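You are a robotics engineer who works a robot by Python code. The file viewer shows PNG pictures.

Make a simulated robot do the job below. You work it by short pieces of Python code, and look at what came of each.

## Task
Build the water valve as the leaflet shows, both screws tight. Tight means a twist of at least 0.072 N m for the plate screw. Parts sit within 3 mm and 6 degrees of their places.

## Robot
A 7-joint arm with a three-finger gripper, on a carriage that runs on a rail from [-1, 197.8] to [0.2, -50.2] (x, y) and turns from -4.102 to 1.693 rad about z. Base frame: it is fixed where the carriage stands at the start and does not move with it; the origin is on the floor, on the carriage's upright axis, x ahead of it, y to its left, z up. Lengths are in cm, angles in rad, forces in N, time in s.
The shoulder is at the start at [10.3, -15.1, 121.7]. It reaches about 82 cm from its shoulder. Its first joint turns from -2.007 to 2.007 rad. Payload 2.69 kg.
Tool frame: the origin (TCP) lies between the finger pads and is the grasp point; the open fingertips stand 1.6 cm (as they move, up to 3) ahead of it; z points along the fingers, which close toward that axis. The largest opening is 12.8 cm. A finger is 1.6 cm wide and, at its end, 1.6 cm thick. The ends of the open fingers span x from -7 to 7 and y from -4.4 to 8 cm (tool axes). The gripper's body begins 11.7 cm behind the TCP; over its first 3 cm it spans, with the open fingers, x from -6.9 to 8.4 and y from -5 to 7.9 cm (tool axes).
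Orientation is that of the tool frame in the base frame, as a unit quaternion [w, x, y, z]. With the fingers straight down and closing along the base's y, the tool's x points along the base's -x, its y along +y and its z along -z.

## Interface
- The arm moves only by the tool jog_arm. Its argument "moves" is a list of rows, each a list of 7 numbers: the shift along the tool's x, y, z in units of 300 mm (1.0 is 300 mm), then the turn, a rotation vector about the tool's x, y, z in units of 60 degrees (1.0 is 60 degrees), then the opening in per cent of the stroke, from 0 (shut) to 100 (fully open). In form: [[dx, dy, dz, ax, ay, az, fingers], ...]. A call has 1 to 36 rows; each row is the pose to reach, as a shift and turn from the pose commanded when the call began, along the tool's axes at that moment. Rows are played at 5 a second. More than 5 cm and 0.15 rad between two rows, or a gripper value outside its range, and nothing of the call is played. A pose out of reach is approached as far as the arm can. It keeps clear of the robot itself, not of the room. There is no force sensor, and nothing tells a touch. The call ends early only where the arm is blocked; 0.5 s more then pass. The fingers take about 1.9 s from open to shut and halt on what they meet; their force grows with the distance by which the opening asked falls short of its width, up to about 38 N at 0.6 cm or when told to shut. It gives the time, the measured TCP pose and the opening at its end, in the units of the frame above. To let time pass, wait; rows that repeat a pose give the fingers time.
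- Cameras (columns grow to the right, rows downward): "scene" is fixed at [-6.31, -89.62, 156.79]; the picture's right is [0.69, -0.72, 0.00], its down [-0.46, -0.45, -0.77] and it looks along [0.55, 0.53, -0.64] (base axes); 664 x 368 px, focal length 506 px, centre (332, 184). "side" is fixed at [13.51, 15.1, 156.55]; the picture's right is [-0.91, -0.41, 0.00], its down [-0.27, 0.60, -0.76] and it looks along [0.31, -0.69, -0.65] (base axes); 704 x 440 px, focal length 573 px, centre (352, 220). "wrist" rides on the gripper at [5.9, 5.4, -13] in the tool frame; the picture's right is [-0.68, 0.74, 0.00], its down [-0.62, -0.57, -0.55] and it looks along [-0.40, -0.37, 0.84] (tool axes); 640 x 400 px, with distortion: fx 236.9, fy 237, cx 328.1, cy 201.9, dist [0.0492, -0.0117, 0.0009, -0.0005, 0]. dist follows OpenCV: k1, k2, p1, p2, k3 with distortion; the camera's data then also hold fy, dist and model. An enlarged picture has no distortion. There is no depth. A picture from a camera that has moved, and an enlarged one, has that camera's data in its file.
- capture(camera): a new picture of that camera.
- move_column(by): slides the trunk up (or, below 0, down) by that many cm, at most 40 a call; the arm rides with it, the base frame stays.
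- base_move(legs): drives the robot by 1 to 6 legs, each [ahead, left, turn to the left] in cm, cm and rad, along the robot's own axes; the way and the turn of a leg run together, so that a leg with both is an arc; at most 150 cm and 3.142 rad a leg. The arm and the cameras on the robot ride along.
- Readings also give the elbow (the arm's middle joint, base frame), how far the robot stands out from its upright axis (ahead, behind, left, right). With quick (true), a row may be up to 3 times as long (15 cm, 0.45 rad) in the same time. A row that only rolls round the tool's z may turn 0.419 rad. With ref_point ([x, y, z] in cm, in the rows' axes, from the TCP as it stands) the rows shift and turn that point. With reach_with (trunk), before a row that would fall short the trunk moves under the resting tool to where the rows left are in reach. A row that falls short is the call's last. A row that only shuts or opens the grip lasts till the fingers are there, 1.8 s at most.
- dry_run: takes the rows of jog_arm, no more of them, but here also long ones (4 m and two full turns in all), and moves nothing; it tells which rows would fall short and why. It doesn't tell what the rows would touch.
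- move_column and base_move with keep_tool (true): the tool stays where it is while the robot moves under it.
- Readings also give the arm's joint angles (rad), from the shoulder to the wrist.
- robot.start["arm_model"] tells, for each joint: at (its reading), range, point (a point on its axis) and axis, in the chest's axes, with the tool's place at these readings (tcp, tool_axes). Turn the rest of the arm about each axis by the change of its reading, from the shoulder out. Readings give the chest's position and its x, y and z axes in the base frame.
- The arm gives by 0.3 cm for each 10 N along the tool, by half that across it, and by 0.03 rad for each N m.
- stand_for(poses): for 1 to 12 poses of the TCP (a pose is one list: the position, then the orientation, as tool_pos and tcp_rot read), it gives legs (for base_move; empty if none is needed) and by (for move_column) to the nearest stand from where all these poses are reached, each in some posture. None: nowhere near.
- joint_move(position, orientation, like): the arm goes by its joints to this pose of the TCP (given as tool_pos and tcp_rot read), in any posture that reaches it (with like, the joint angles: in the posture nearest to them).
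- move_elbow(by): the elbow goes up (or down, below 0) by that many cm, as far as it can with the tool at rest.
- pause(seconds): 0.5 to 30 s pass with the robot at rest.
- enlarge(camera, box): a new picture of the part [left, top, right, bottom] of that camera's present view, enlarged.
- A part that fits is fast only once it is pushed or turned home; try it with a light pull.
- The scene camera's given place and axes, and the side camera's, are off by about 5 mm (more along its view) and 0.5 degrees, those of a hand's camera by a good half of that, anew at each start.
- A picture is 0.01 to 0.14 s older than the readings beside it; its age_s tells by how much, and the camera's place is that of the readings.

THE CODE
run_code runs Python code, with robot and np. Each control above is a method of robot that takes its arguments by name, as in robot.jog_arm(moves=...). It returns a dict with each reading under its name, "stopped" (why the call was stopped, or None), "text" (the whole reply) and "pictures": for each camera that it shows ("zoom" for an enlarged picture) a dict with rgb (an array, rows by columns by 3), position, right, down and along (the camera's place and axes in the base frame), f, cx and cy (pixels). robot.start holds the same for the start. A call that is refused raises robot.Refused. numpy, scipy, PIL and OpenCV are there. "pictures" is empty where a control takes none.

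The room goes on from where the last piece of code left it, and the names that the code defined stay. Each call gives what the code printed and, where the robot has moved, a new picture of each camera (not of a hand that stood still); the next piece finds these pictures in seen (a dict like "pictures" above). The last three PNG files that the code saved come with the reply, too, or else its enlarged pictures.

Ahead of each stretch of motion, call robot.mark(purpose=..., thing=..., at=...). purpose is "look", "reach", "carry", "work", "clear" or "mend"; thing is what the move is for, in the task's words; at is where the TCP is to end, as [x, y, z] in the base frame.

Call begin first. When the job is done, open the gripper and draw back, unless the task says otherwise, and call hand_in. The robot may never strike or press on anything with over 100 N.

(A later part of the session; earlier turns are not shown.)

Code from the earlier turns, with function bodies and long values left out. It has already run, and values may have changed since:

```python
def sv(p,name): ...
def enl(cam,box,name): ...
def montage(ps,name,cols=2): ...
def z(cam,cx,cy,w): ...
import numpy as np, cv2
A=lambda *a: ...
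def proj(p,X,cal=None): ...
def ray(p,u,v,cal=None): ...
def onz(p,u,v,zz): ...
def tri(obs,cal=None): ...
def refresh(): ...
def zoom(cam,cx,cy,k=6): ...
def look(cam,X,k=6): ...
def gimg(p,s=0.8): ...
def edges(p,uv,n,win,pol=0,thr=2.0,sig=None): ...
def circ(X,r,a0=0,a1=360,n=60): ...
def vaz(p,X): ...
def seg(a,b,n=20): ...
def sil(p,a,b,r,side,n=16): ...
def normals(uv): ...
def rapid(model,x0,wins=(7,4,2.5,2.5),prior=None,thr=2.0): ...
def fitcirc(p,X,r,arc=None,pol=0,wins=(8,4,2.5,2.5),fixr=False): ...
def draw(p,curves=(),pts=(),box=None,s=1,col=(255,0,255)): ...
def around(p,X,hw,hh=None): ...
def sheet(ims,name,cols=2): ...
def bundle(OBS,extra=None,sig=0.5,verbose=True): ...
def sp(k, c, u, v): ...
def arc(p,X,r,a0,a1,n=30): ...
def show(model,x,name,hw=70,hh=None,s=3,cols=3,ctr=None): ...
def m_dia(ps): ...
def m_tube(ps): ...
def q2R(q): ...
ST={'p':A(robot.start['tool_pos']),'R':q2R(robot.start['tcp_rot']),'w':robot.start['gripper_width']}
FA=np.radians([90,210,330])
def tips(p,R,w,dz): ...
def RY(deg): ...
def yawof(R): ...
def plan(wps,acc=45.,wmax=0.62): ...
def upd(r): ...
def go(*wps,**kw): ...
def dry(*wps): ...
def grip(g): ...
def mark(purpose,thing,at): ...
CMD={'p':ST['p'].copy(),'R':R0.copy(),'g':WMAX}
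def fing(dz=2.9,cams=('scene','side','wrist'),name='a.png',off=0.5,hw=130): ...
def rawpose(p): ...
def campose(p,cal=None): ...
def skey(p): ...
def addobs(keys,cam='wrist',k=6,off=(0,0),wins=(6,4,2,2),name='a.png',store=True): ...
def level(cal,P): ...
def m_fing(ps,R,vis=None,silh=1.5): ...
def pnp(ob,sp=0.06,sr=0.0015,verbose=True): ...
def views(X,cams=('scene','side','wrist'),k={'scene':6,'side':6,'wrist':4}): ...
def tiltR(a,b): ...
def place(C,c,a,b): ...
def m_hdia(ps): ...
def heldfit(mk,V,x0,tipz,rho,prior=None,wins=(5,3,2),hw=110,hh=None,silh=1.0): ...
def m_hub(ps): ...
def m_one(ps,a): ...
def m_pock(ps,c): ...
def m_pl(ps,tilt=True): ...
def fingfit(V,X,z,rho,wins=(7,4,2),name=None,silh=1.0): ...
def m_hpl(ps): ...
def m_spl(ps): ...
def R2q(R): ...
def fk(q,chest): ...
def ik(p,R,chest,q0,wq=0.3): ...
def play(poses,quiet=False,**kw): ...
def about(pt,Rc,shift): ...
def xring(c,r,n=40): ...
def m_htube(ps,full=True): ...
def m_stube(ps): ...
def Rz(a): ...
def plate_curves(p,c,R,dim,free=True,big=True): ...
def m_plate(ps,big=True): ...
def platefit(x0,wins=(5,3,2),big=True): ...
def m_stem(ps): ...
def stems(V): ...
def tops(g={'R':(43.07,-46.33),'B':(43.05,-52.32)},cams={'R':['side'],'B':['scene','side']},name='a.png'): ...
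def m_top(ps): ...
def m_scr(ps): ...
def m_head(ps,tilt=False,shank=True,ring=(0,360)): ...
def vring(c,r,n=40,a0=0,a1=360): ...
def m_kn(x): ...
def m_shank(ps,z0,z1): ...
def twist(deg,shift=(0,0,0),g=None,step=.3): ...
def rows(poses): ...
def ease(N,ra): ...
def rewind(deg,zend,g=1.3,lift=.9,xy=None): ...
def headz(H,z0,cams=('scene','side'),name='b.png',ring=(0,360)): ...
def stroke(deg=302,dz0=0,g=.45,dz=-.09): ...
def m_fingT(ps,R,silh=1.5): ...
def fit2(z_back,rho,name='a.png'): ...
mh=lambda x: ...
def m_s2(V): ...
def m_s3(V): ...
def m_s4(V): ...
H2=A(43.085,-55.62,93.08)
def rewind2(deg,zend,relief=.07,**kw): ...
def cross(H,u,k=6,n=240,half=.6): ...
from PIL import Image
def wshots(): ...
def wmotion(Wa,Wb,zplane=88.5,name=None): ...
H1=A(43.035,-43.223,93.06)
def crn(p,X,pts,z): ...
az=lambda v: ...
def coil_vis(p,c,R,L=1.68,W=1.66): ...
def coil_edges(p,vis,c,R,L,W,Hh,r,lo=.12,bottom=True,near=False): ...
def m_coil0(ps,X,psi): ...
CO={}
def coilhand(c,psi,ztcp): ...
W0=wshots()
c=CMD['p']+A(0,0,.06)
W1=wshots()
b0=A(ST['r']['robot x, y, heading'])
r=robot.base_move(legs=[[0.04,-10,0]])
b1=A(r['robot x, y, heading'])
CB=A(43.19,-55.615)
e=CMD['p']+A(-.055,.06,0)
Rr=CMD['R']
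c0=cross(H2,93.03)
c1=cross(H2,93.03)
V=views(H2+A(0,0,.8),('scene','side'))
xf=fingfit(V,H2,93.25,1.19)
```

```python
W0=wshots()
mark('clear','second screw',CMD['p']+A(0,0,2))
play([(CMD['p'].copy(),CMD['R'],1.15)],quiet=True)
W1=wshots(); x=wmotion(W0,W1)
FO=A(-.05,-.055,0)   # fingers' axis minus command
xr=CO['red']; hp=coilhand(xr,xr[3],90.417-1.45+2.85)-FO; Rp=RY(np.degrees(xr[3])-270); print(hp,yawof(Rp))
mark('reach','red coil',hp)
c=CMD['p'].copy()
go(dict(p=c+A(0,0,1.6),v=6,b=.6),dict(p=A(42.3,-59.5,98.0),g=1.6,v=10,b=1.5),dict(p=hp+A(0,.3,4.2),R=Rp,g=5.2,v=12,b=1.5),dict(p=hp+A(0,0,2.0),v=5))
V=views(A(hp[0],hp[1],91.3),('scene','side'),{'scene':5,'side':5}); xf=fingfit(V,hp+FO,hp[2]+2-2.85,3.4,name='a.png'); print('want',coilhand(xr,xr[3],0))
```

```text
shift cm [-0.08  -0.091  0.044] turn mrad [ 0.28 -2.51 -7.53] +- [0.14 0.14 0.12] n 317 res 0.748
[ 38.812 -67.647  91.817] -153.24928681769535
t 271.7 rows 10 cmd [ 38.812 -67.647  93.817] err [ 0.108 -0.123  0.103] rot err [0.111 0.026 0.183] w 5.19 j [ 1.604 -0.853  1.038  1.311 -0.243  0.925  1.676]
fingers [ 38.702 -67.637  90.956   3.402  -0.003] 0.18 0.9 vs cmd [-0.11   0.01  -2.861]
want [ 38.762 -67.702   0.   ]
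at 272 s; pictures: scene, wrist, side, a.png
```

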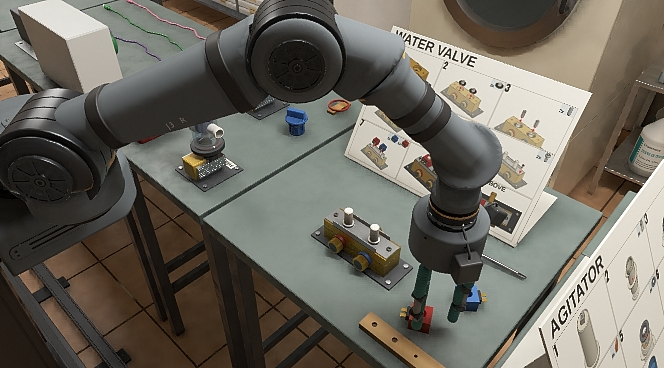

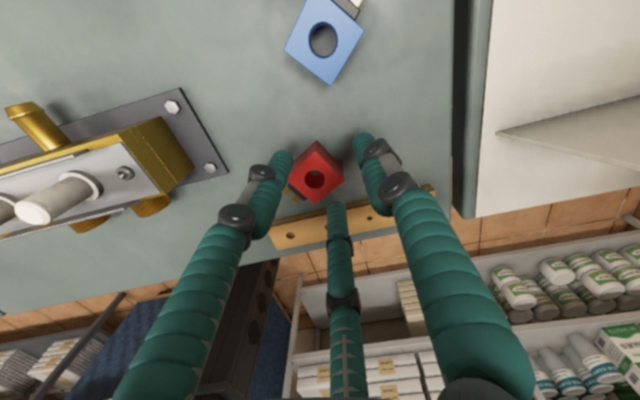

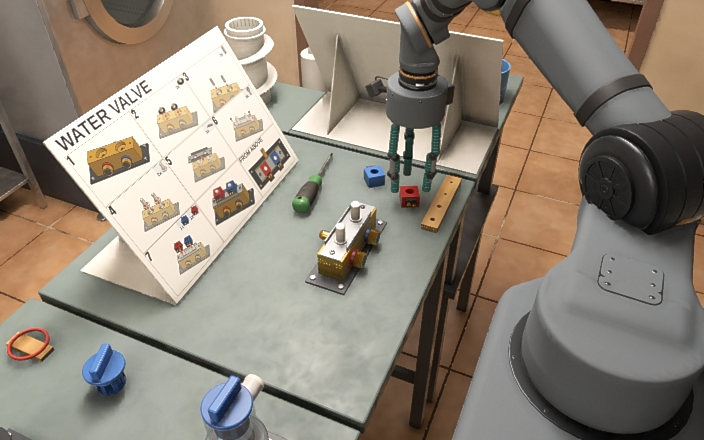

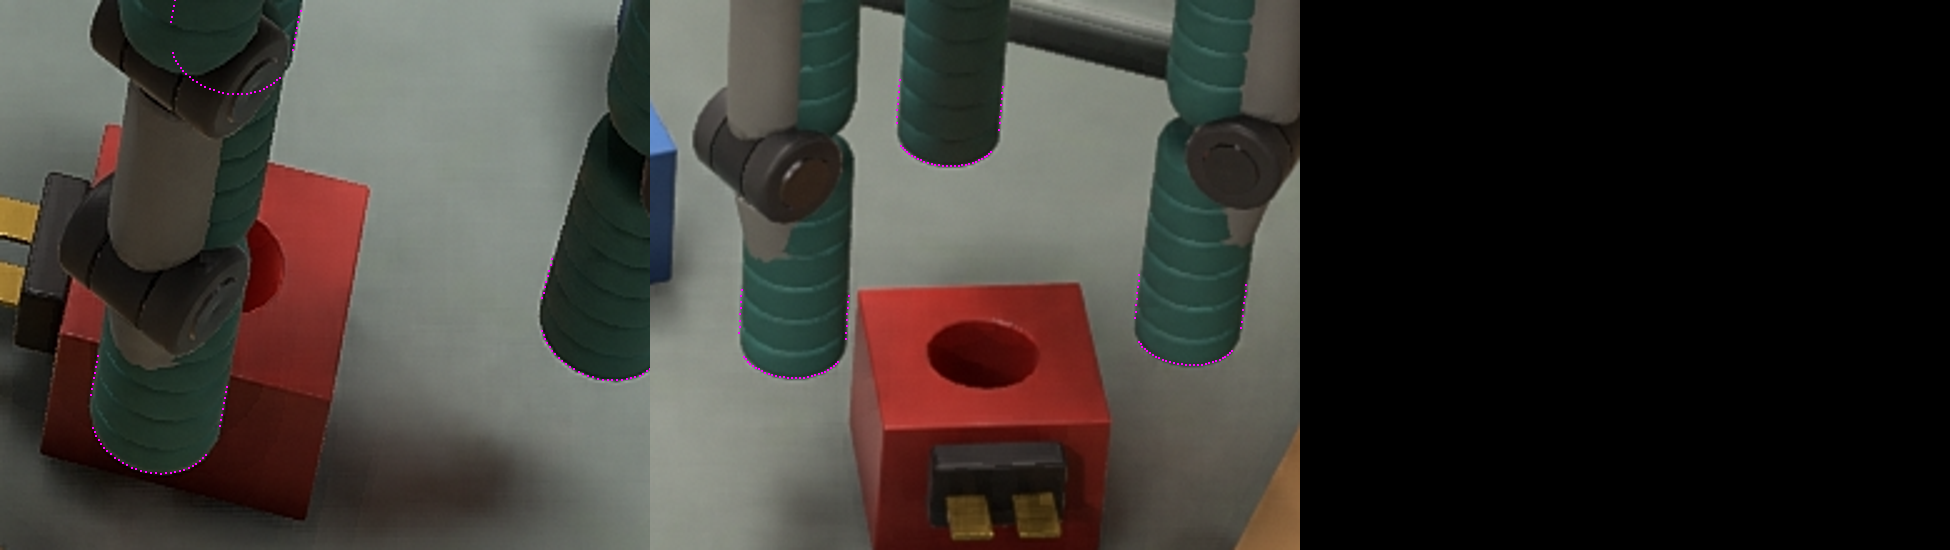

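```python
def m_st(ps):
    def m(x):
        X,Y,Z=x[:3]; a,b=x[3:5]; c=A(X,Y,Z); ax=tiltR(a,b)[:,2]; o=[]
        for p in ps:
            o+=[(p,sil(p,c-ax*2.6,c-ax*.5,.785,s,16),0) for s in (1,-1)]+[(p,place(circ(c,x[5],n=36),c,a,b),0),(p,place(arc(p,c-ax*x[6],1.04,110,250),c-ax*x[6],a,b),0)]
        return o
    return m
TU={}; ims=[]
for k,g in (('R',(43.07,-46.4)),('B',(43.04,-52.37))):
    Vt=views([*g,95.],('scene','side')); m=m_st(list(Vt.values())); x,i=rapid(m,[*g,96.37,0,0,.6,3.05],wins=(6,4,2.5,2)); print(k,x[:3],np.degrees(x[3:5]),x[5:],i['med'],i['inl']); TU[k]=x; ims+=show(m,x,None,80,100,s=2.6)
sheet(ims,'b.png',4)
xp,Vp=platefit([43.06,-49.41,93.03,0,0,.004],big=False)
```

```text
R [ 42.994 -46.332  96.378] [-0.059  0.006] [0.616 3.053] 0.22 0.91
B [ 43.041 -52.317  96.377] [-0.093  0.186] [0.617 3.052] 0.19 0.93
plate [ 42.958 -49.382  93.033] [-0.047  0.05   0.166] 0.46 0.74
 big holes [ 42.949 -46.382  93.031] [ 42.967 -52.382  93.036]
 screw holes off [-0.089  0.041  0.203] [-0.107  0.04   0.213]
at 272 s; pictures: b.png, a.png
```

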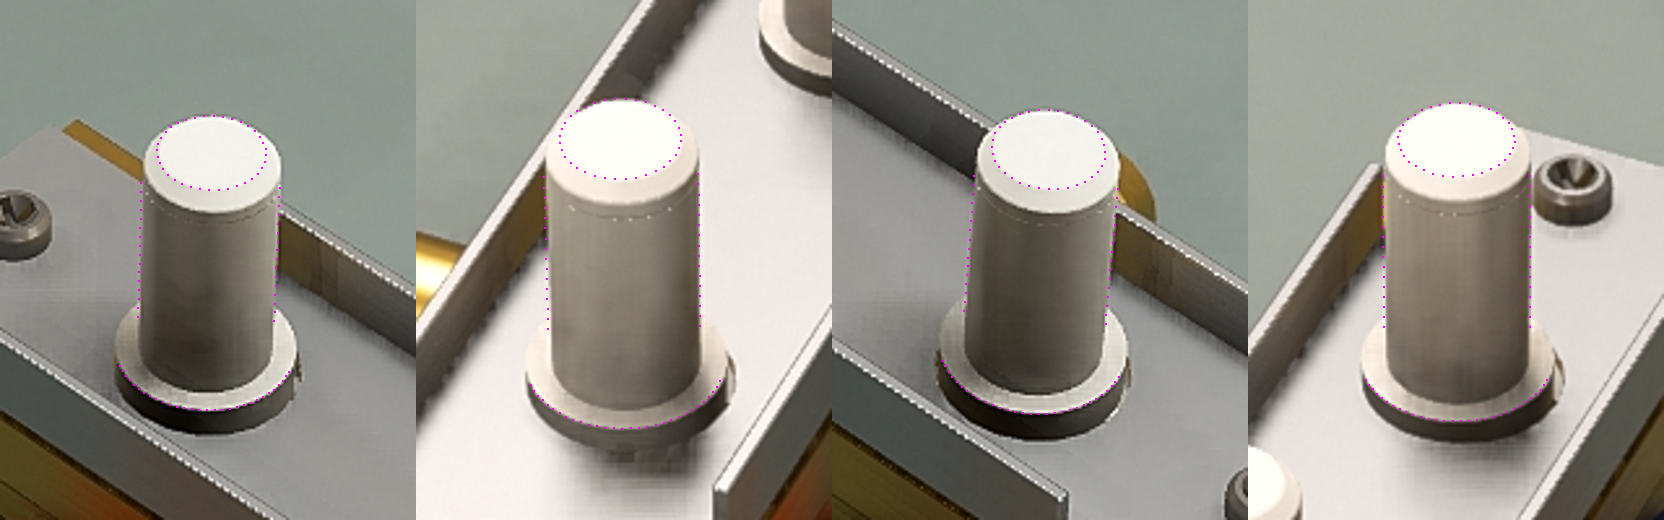

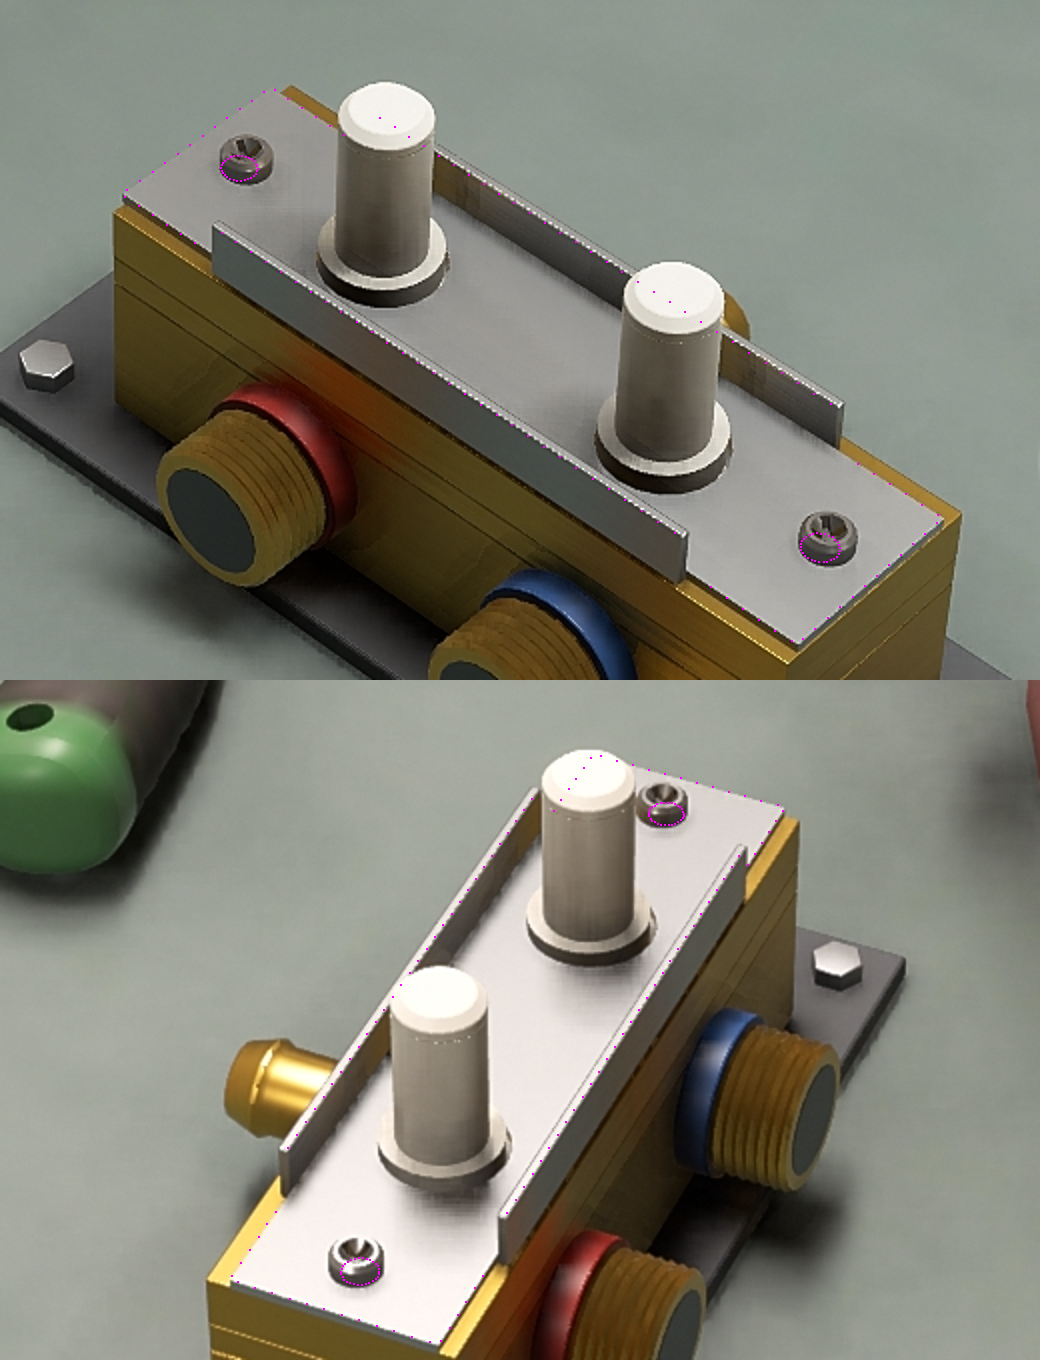

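```python
def m_wall(ps,sg):
    return lambda x:[(p,seg(A(x[0]+o*x[3]*sg+x[1]*(y0+49.4),y0,x[2]),A(x[0]+o*x[3]*sg+x[1]*(y1+49.4),y1,x[2]),20),0) for p in ps for o in (0,1) for y0,y1 in (((-54.2,-53.3),(-50.6,-48.8),(-45.4,-44.6)) if sg>0 else ((-54.2,-49.5),(-49.3,-44.6)))]
for sg in (1,-1):
    m=m_wall(list(Vp.values()),sg); x,i=rapid(m,[42.96+1.8*sg,-.003,93.81,.15],wins=(3,2,1.5)); print('wall',sg,x,i['med'],i['inl'])
e=CMD['p']+A(.06,-.065,0)
go(dict(p=e+A(0,0,-.6),v=4,b=.3),dict(p=e+A(0,0,-1.99),v=4))
grip(3.55); print(ST['w'])
def m_coil(V,X,psi,skip=()):
    ps=list(V.values()); vs=[coil_vis(p,X,Rz(psi)) for p in ps]
    def m(x):
        R=tiltR(x[4],x[5])@Rz(x[3]); o=[(p,C,0) for p,v in zip(ps,vs) for C in coil_edges(p,v,A(*x[:3]),R,1.686,1.684,2.55,.833,near=True)]
        return [q for k,q in enumerate(o) if k not in skip]
    return m
def occl(p,C,xf,R,rad=.9):
    """True where a finger hides the point"""
    cam=A(p['position']); bad=np.zeros(len(C),bool)
    for a in FA:
        u=R@A(np.cos(a),np.sin(a),0); c=xf[:3]+xf[3]*u
        for hz,ro,rr in [(h,0,rad) for h in np.arange(.3,3.6,.3)]+[(3.9,.7,1.1)]+[(h,.45+.05*(h-4),1.15) for h in np.arange(4.2,9,.4)]:
            s=c+u*ro+A(0,0,hz); d=C-cam; L=np.linalg.norm(d,axis=1); d=d/L[:,None]; t=d@(s-cam)
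            bad|=(np.linalg.norm(cam+d*t[:,None]-s,axis=1)<rr)&(t<L+.1)
    return bad
def coilfit(X,psi,name='a.png',cams=('scene','side'),wins=(7,4,2.5,2),fing=None,prior=None,hide=None):
    V=views(X-A(0,0,.9),cams,{'scene':6,'side':6,'wrist':3})
    xf=fingfit({k:V[k] for k in V if k!='wrist'},CMD['p']+FO,fing if fing else X[2]-1.45,ST['w']/2+.8,wins=(9,5,3,2))
    m0=m_coil(V,X,psi); x0=[*X,psi,0,0]; keep=[~occl(p,C,xf,CMD['R'])&(~hide(p,C) if hide else True) for p,C,_ in m0(x0)]
    def runs(k):
        idx=np.where(k)[0]; return [r for r in np.split(idx,np.where(np.diff(idx)>1)[0]+1) if len(r)>=3]
    rs=[runs(k) for k in keep]
    m=lambda x:[(p,C[r],0) for (p,C,_),rr in zip(m0(x),rs) for r in rr]
    x,i=rapid(m,x0,wins=wins,prior=prior); R=tiltR(x[4],x[5])@Rz(x[3])
    print('coil top',x[:3],'yaw',round(np.degrees(x[3]),2),'tilt',np.degrees(x[4:]),'bottom',x[:3]-2.55*R[:,2],i['med'],i['inl'])
    sheet(show(m,x,None,150,140,s=2.3),name,3); return x,xf
FO=A(-.11,.01,0)
xc,xf=coilfit(A(*xr[:3]),xr[3])
```

```text
wall 1 [44.819 -0.004 93.9    0.   ] 0.05 0.8
wall -1 [40.975 -0.005 93.926 -0.   ] 0.05 1.0
t 273.0 rows 3 cmd [ 38.872 -67.712  91.827] err [ 0.088 -0.128  0.223] rot err [ 0.     0.    -0.263] w 5.17 j [ 1.597 -0.845  1.087  1.299 -0.23   0.881  1.695]
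t 278.1 rows 1 cmd [ 38.872 -67.712  91.827] err [ 0.088 -0.128  0.223] rot err [ 0.     0.    -0.263] w 4.02 j [ 1.599 -0.846  1.087  1.3   -0.23   0.88   1.695]
4.02
fingers [ 38.756 -67.692  88.948   2.819   0.006] 0.27 0.78 vs cmd [-0.117  0.02  -2.879]
coil top [ 38.141 -66.446  90.41 ] yaw 116.99 tilt [-0.072 -0.054] bottom [ 38.143 -66.45   87.86 ] 0.3 0.98
at 278 s; pictures: scene, wrist, side
```

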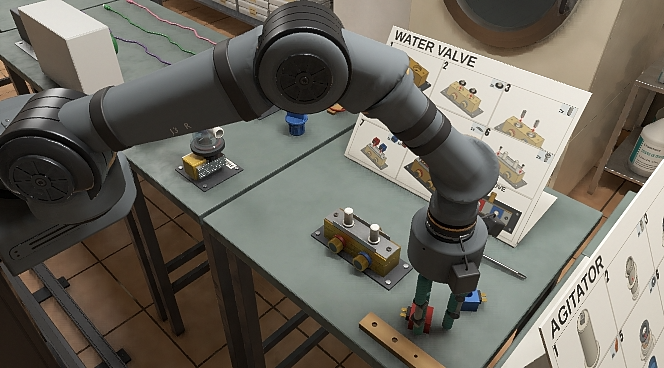

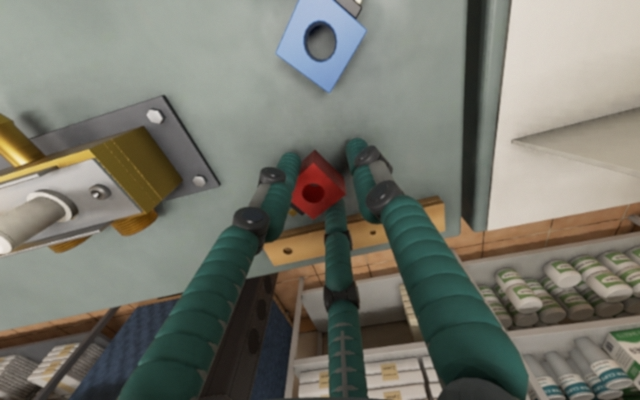

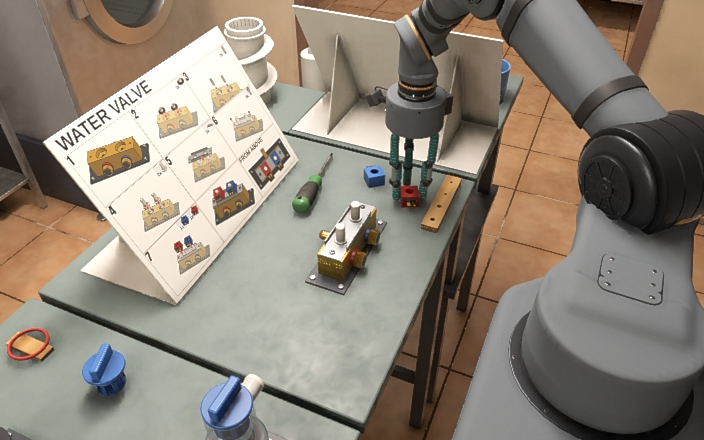

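```python
def coil_to(xc,top,psi):
    """command that takes the held coil (fit xc) to this top centre and heading"""
    Rc=Rz(psi-xc[3]); ax=CMD['p']+FO
    return dict(p=A(top)-Rc@(A(*xc[:3])-ax)-FO,R=Rc@CMD['R'])
PSI=np.radians(180.25); TR=A(42.985,-46.333)
T=coil_to(xc,A(*TR,99.38),PSI); print(T['p'],yawof(T['R']))
mark('carry','red coil',T['p']-A(0,0,3.5))
c=CMD['p'].copy()
go(dict(p=c+A(0,0,2),v=7,b=1),dict(p=A(40.3,-62.5,101.6),R=RY(-133),v=14,b=3),dict(p=T['p']+A(0,-.4,1.2),R=T['R'],v=14,b=.9),dict(p=T['p'],v=3))
xc,xf=coilfit(A(*TR,99.38),PSI,name='c.png')
```

```text
[ 44.496 -46.353 100.797] -89.98771737665663
t 281.4 rows 14 cmd [ 44.496 -46.353 100.797] err [ 0.124 -0.147  0.113] rot err [ 0.081  0.081 -0.174] w 4.02 j [ 1.543 -1.29   0.705  1.707 -0.223  0.852  1.098]
fingers [ 44.469 -46.432  97.817   2.809   0.003] 0.35 0.64 vs cmd [-0.027 -0.08  -2.98 ]
coil top [ 43.087 -46.421  99.303] yaw 180.0 tilt [-0.444  0.389] bottom [ 43.07  -46.441  96.753] 0.43 0.85
at 281 s; pictures: scene, wrist, side
```

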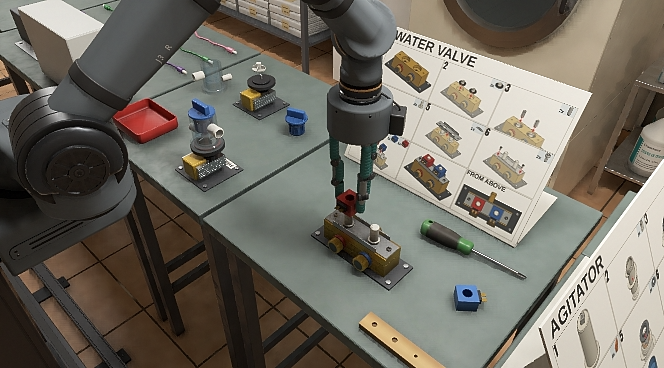

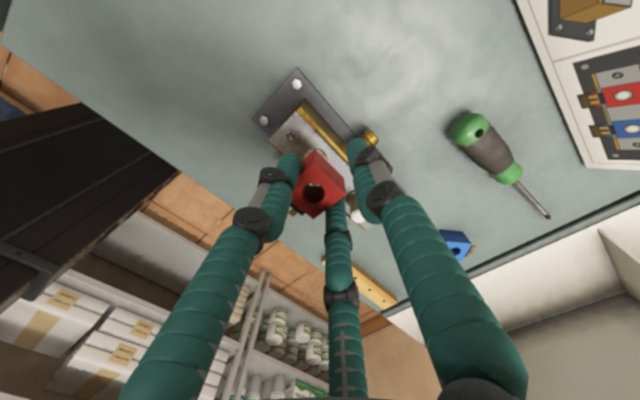

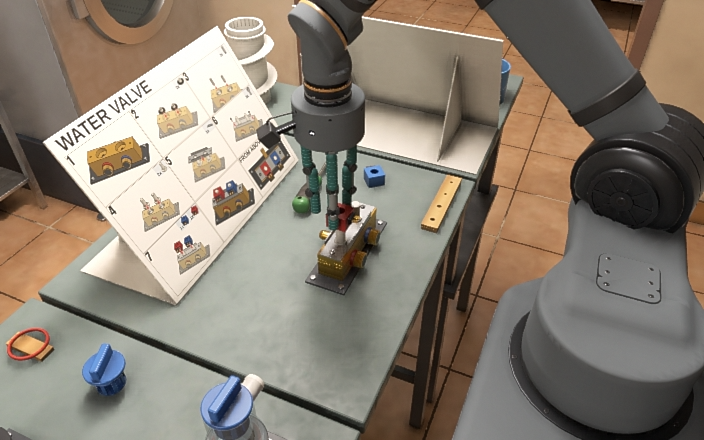

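```python
def coilfit(X,psi,name='a.png',cams=('scene','side'),wins=(7,4,2.5,2),fing=None,prior=None,hide=None):
    V=views(X-A(0,0,.9),cams,{'scene':6,'side':6,'wrist':3})
    xf=fingfit({k:V[k] for k in V if k!='wrist'},CMD['p']+FO,fing if fing else X[2]-1.45,ST['w']/2+.8,wins=(9,5,3,2))
    m0=m_coil(V,X,psi); x0=[*X,psi,0,0]; keep=[~occl(p,C,xf,CMD['R'])&(~hide(p,C) if hide else True) for p,C,_ in m0(x0)]
    def runs(k):
        idx=np.where(k)[0]; return [r for r in np.split(idx,np.where(np.diff(idx)>1)[0]+1) if len(r)>=3]
    rs=[runs(k) for k in keep]
    m=lambda x:[(p,C[r],0) for (p,C,_),rr in zip(m0(x),rs) for r in rr]
    x,i=rapid(m,x0,wins=wins,prior=prior); R=tiltR(x[4],x[5])@Rz(x[3])
    print('coil top',x[:3],'yaw',round(np.degrees(x[3]),2),'tilt',np.degrees(x[4:]),'bottom',x[:3]-2.55*R[:,2],i['med'],i['inl'])
    sheet(show(m,x,None,150,150,s=2.8),name,2); return x,xf
xc,xf=coilfit(A(*xc[:3]),xc[3])
```

```text
fingers [ 44.47  -46.433  97.817   2.809   0.002] 0.4 0.65 vs cmd [-0.026 -0.08  -2.981]
coil top [ 43.084 -46.423  99.305] yaw 180.11 tilt [-0.437  0.347] bottom [ 43.069 -46.442  96.756] 0.41 0.88
at 281 s; pictures: a.png
```

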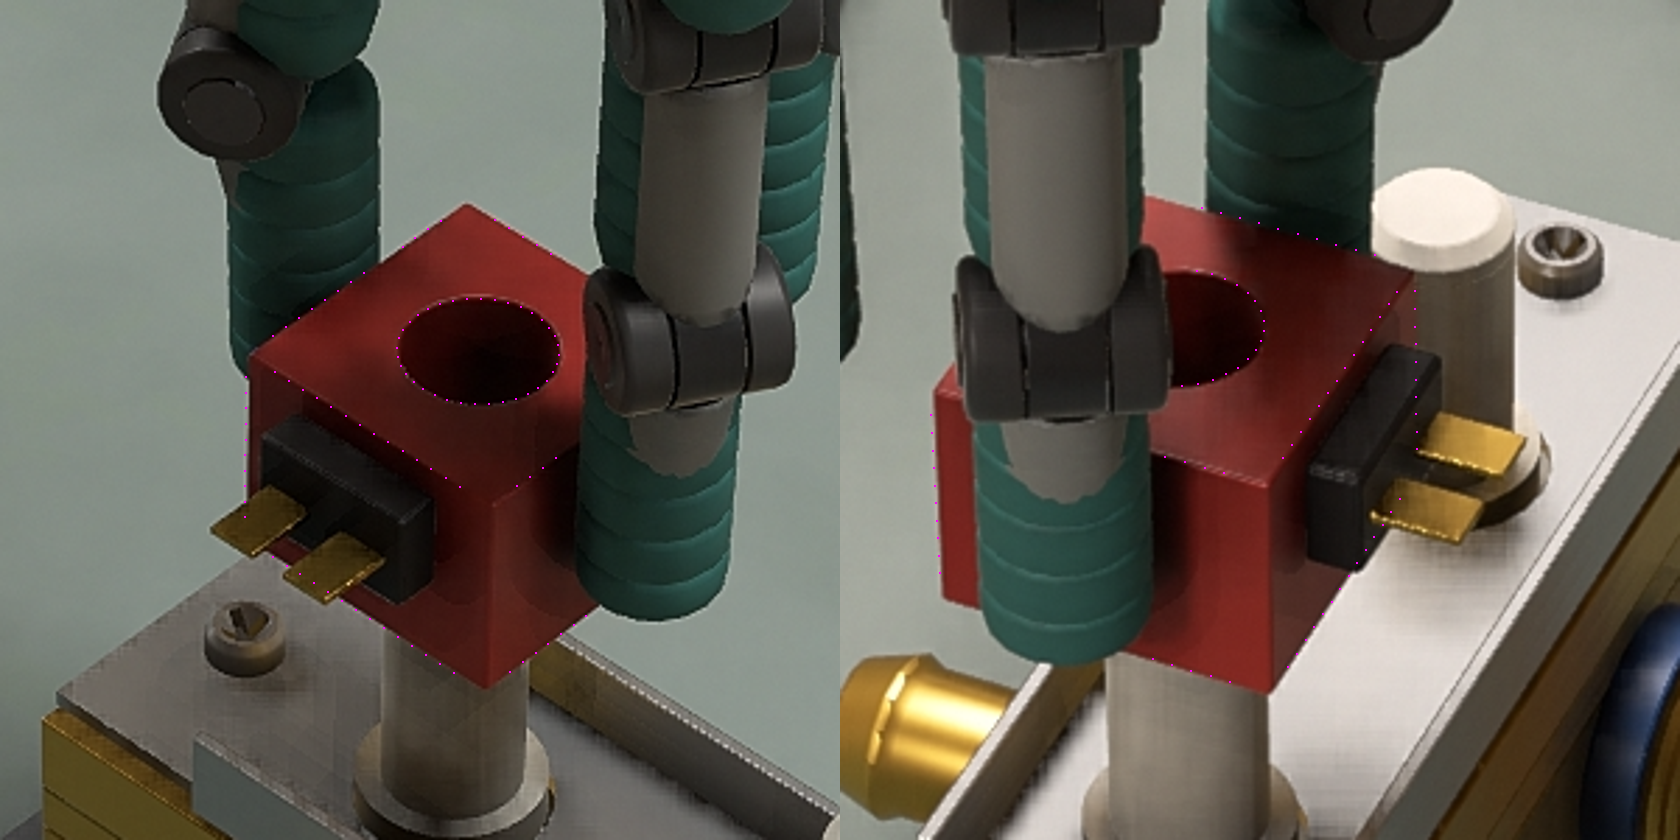

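```python
e=CMD['p']+A(-.1,.11,0)
go(dict(p=e+A(0,0,-.2),v=1.5,b=.1),dict(p=e+A(0,0,-2.3),v=2.2))
FO=A(-.03,-.08,0)
xc,xf=coilfit(A(*TR,97.0),PSI)
```

```text
t 282.8 rows 6 cmd [ 44.396 -46.243  98.497] err [ 0.034 -0.097  0.093] rot err [ 0.081  0.081 -0.174] w 4.02 j [ 1.606 -1.361  0.787  1.674 -0.206  0.796  1.121]
fingers [ 44.32  -46.354  95.54    2.81    0.003] 0.3 0.7 vs cmd [-0.076 -0.111 -2.957]
coil top [ 42.933 -46.343  97.022] yaw 180.12 tilt [-0.067  0.288] bottom [ 42.92  -46.346  94.472] 0.34 0.85
at 283 s; pictures: scene, wrist, side, a.png
```

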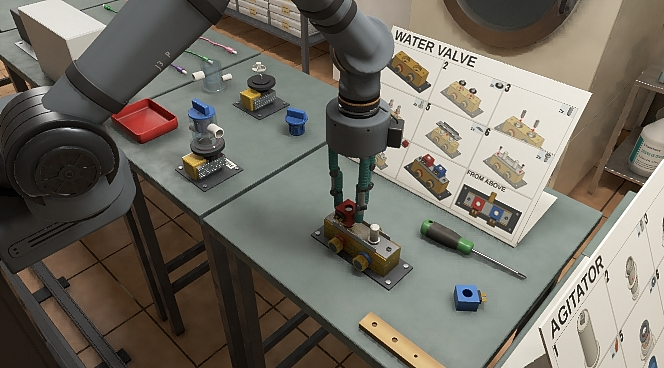

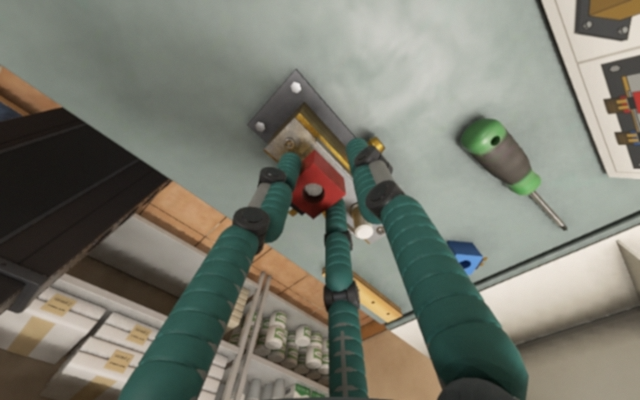

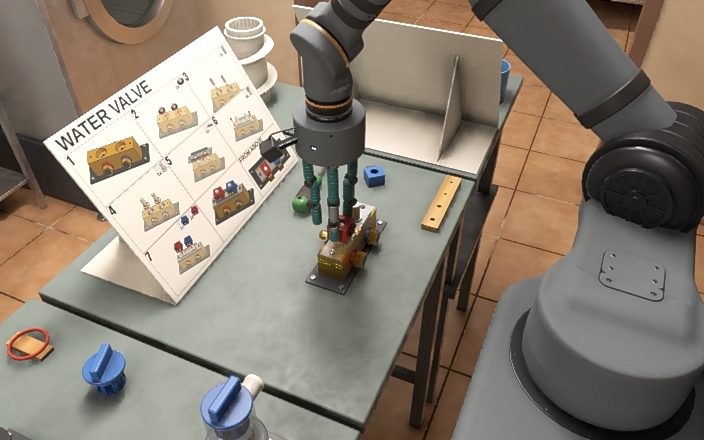

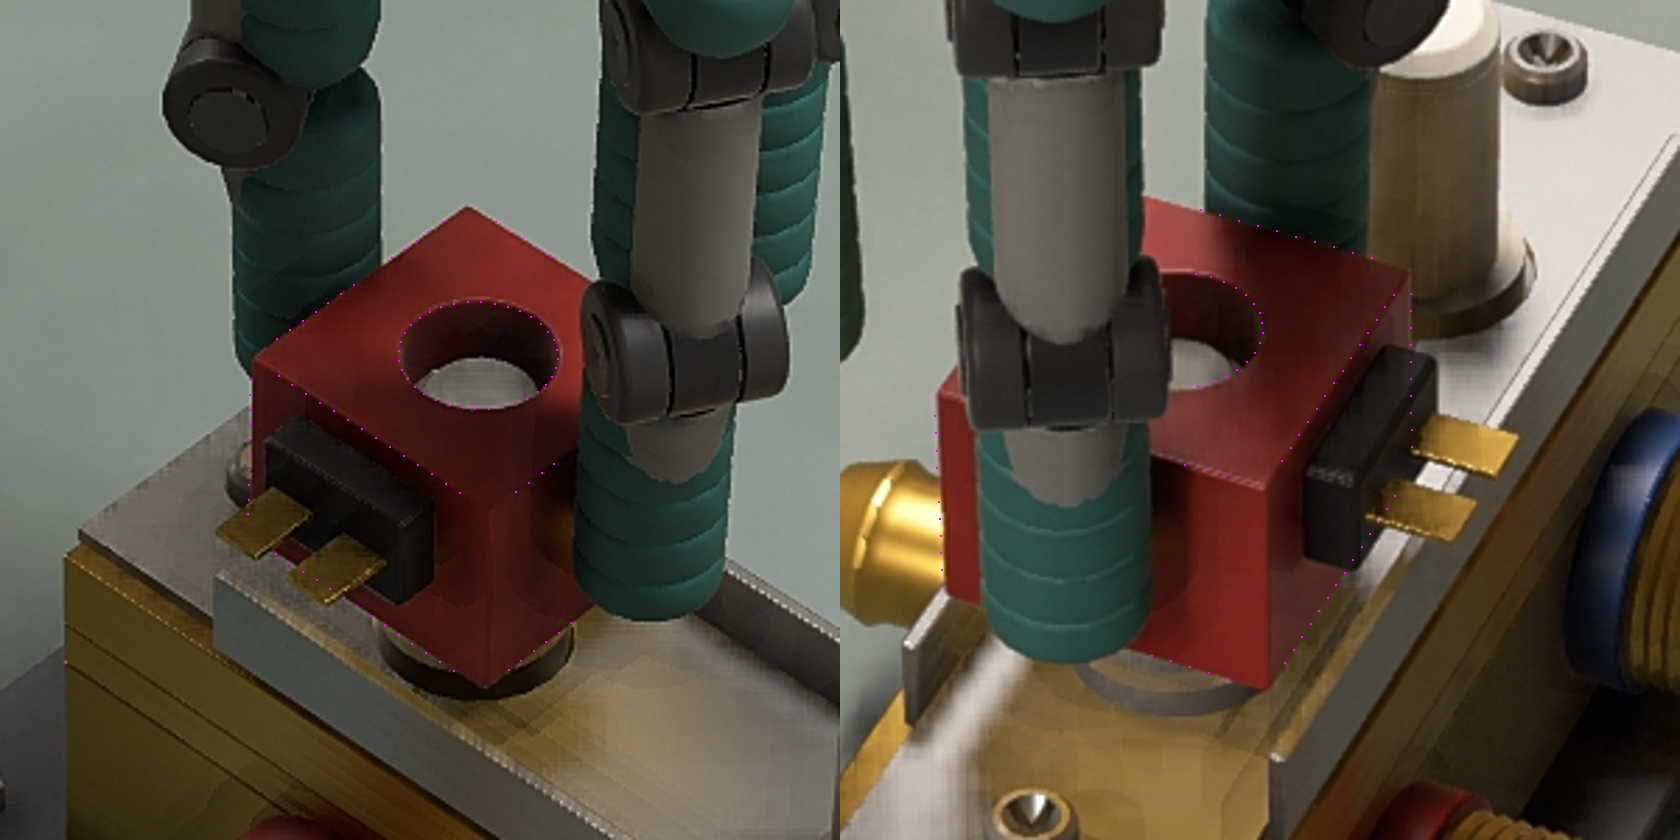

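```python
e=CMD['p']+A(.08,.01,0)
go(dict(p=e+A(0,0,-.25),v=1.5,b=.1),dict(p=e+A(0,0,-1.25),v=1.5))
xc,xf=coilfit(A(*TR,95.9),PSI,hide=lambda p,C:C[:,2]<94.2)
```

```text
t 284.0 rows 5 cmd [ 44.476 -46.233  97.247] err [ 0.044 -0.217  0.293] rot err [ 0.081  0.081 -0.174] w 4.02 j [ 1.606 -1.361  0.815  1.672 -0.199  0.764  1.133]
fingers [ 44.362 -46.332  94.439   2.808   0.004] 0.26 0.69 vs cmd [-0.114 -0.099 -2.809]
coil top [ 42.968 -46.32   95.917] yaw 180.17 tilt [0.124 0.169] bottom [ 42.961 -46.314  93.367] 0.31 0.8
at 284 s; pictures: scene, wrist, side, a.png
```

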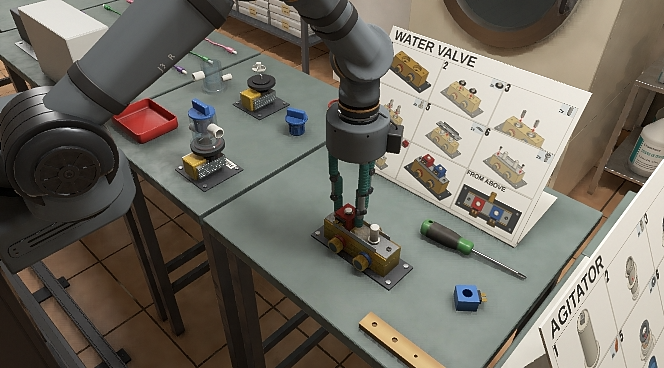

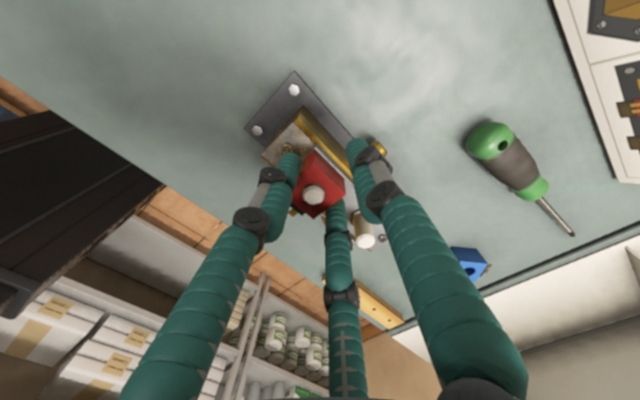

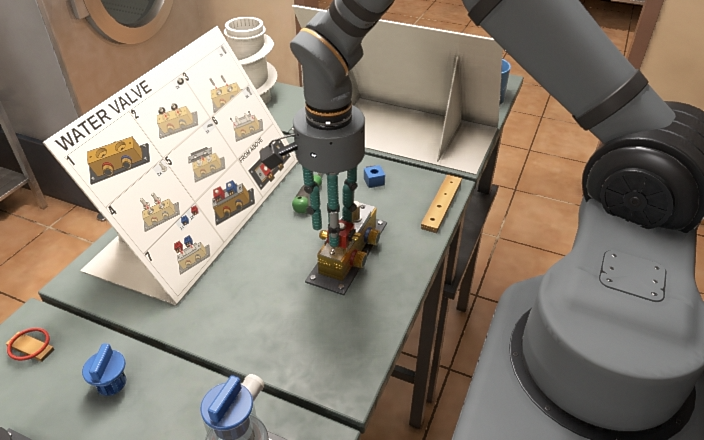

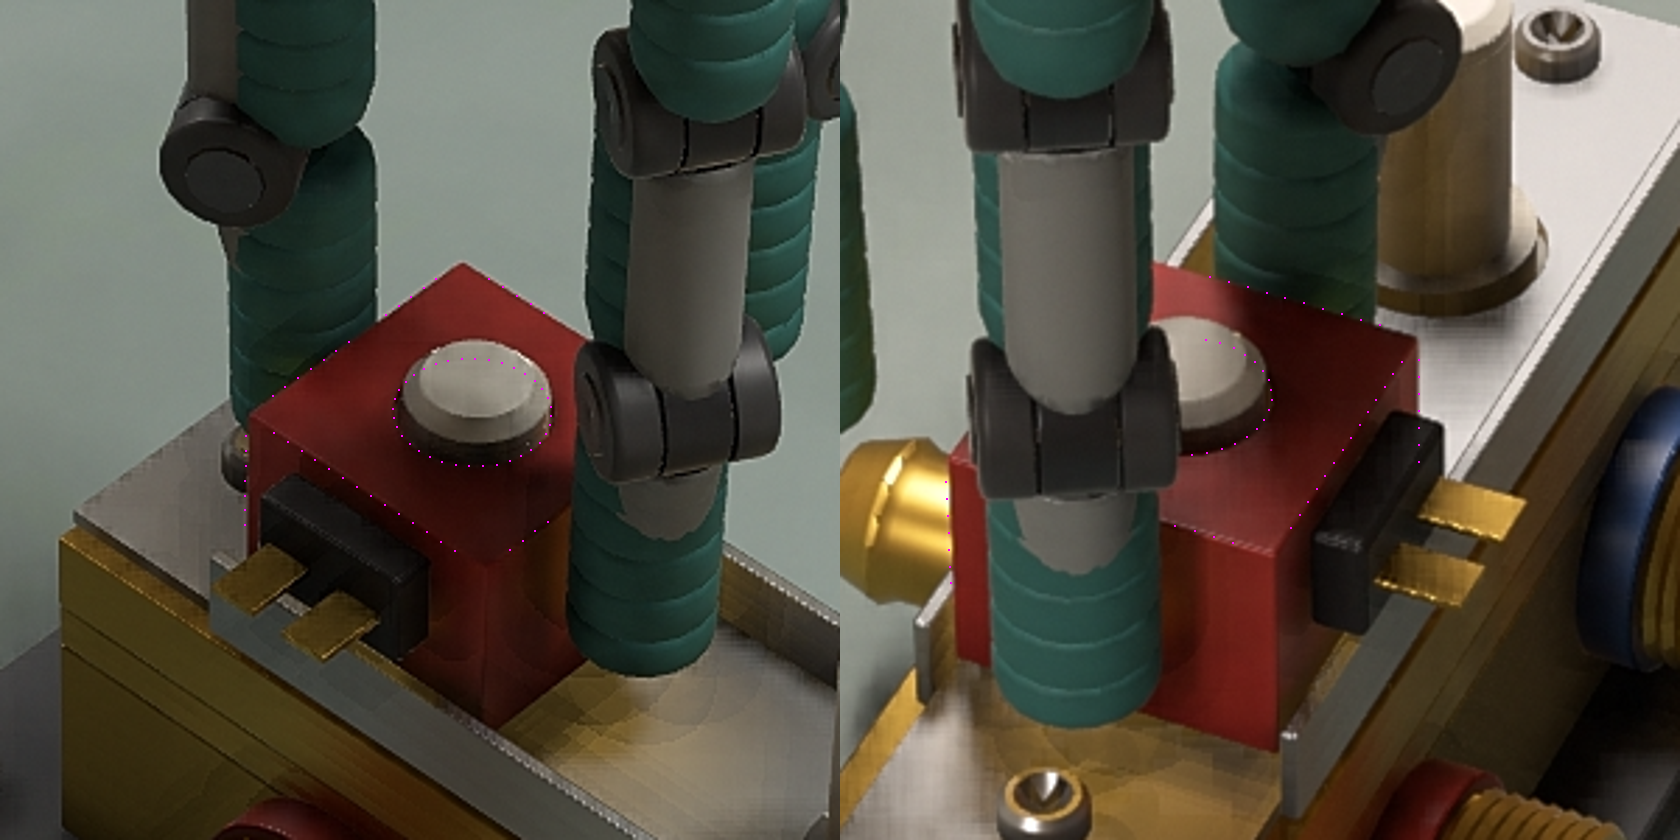

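```python
mark('work','red coil',CMD['p']-A(0,0,.2))
e=CMD['p'].copy()
go(dict(p=e+A(0,0,-.55),v=1.2))
hid=lambda p,C:(C[:,2]<94.2)|((np.linalg.norm(C[:,:2]-C[:,:2].mean(0),axis=1)<.9)&(len(C)==36)&(((C[:,:2]-C[:,:2].mean(0))@(A(p['position'])[:2]-C[:,:2].mean(0)))<15))
xc,xf=coilfit(A(*xc[:3]),PSI,hide=hid)
```

```text
t 284.8 rows 3 cmd [ 44.476 -46.233  96.697] err [ 0.034 -0.217  0.843] rot err [ 0.081  0.081 -0.174] w 4.02 j [ 1.6   -1.356  0.819  1.669 -0.199  0.764  1.133]
fingers [ 44.36  -46.331  94.437   2.809   0.005] 0.29 0.69 vs cmd [-0.116 -0.098 -2.26 ]
coil top [ 42.965 -46.319  95.913] yaw 180.05 tilt [0.107 0.081] bottom [ 42.962 -46.315  93.363] 0.27 0.94
at 285 s; pictures: scene, wrist, side, a.png
```

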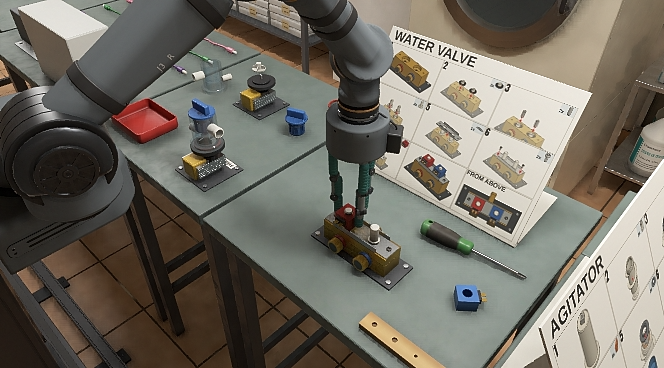

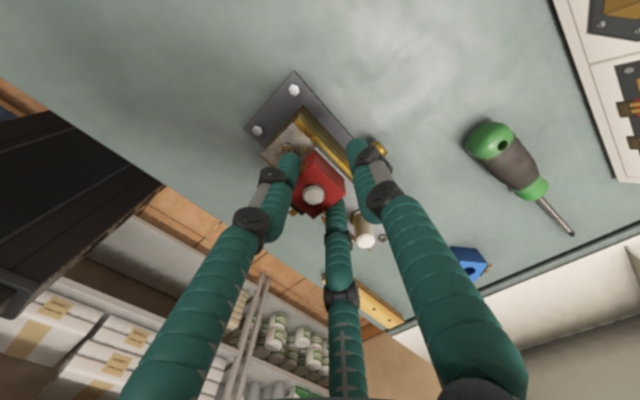

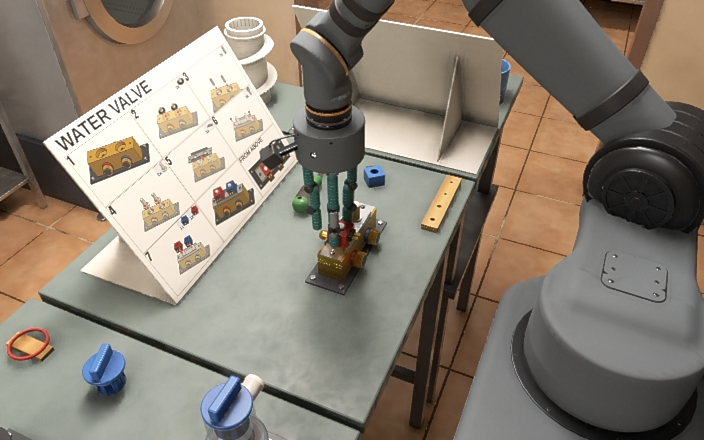

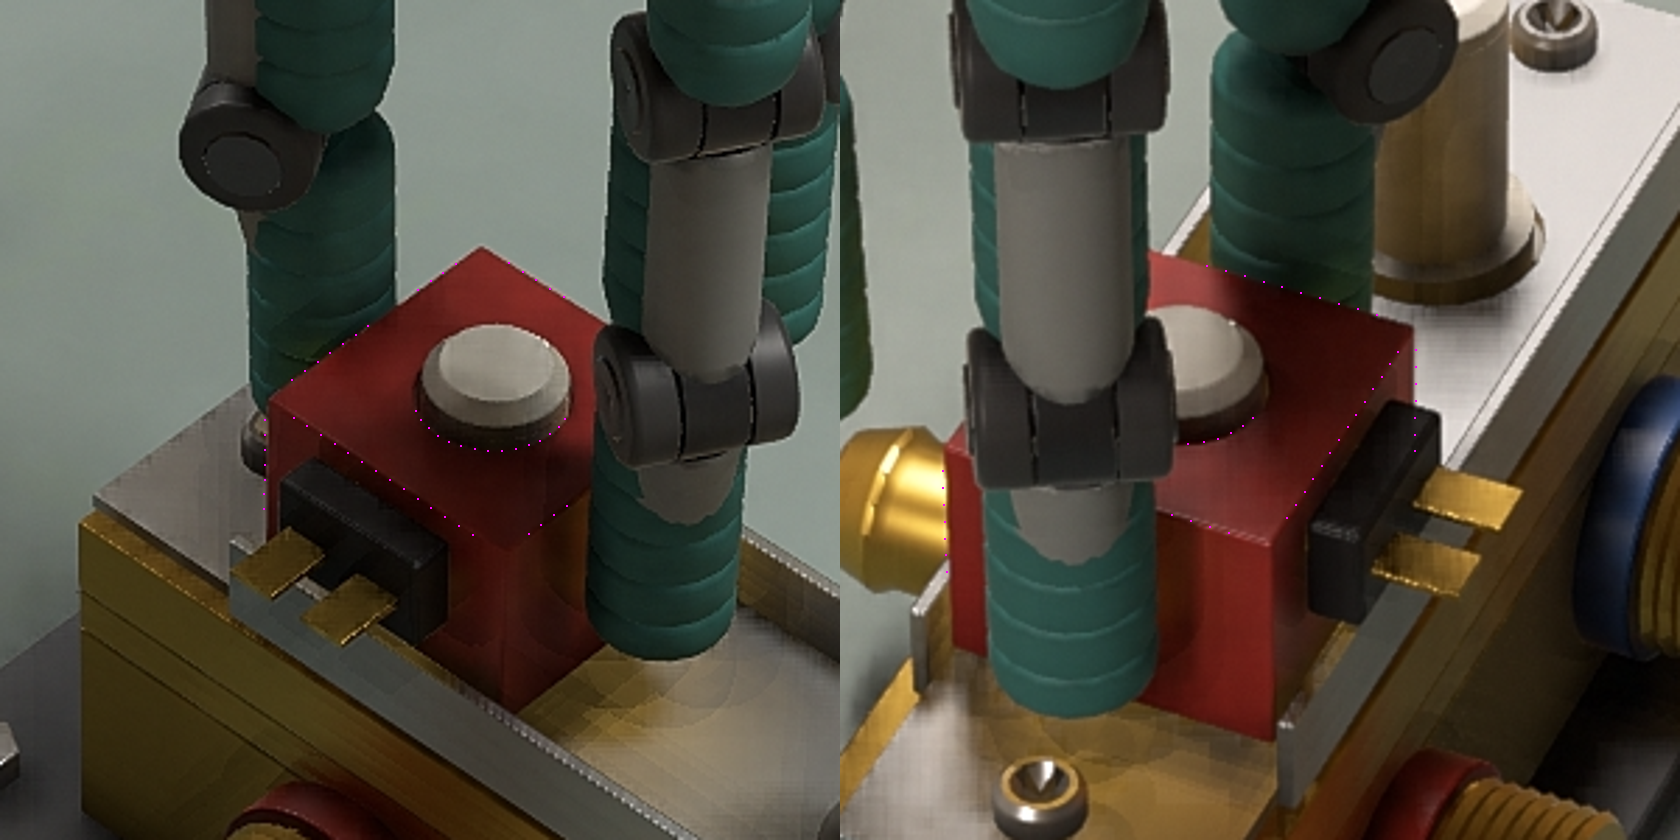

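```python
ZN=CMD['p'][2]+.70   # unloaded height
e=CMD['p'].copy(); e[2]=ZN+.19
go(dict(p=e,v=1.5))
xc2,xf=coilfit(A(*xc[:3]),PSI,hide=hid)
```

```text
t 286.0 rows 4 cmd [ 44.476 -46.233  97.587] err [ 0.014 -0.187  0.013] rot err [ 0.081  0.081 -0.174] w 4.02 j [ 1.602 -1.358  0.808  1.677 -0.199  0.766  1.131]
fingers [ 44.339 -46.336  94.632   2.809   0.004] 0.27 0.69 vs cmd [-0.137 -0.103 -2.956]
coil top [ 42.949 -46.32   96.11 ] yaw 180.08 tilt [-0.102  0.066] bottom [ 42.946 -46.325  93.56 ] 0.27 0.84
at 286 s; pictures: scene, wrist, side, a.png
```

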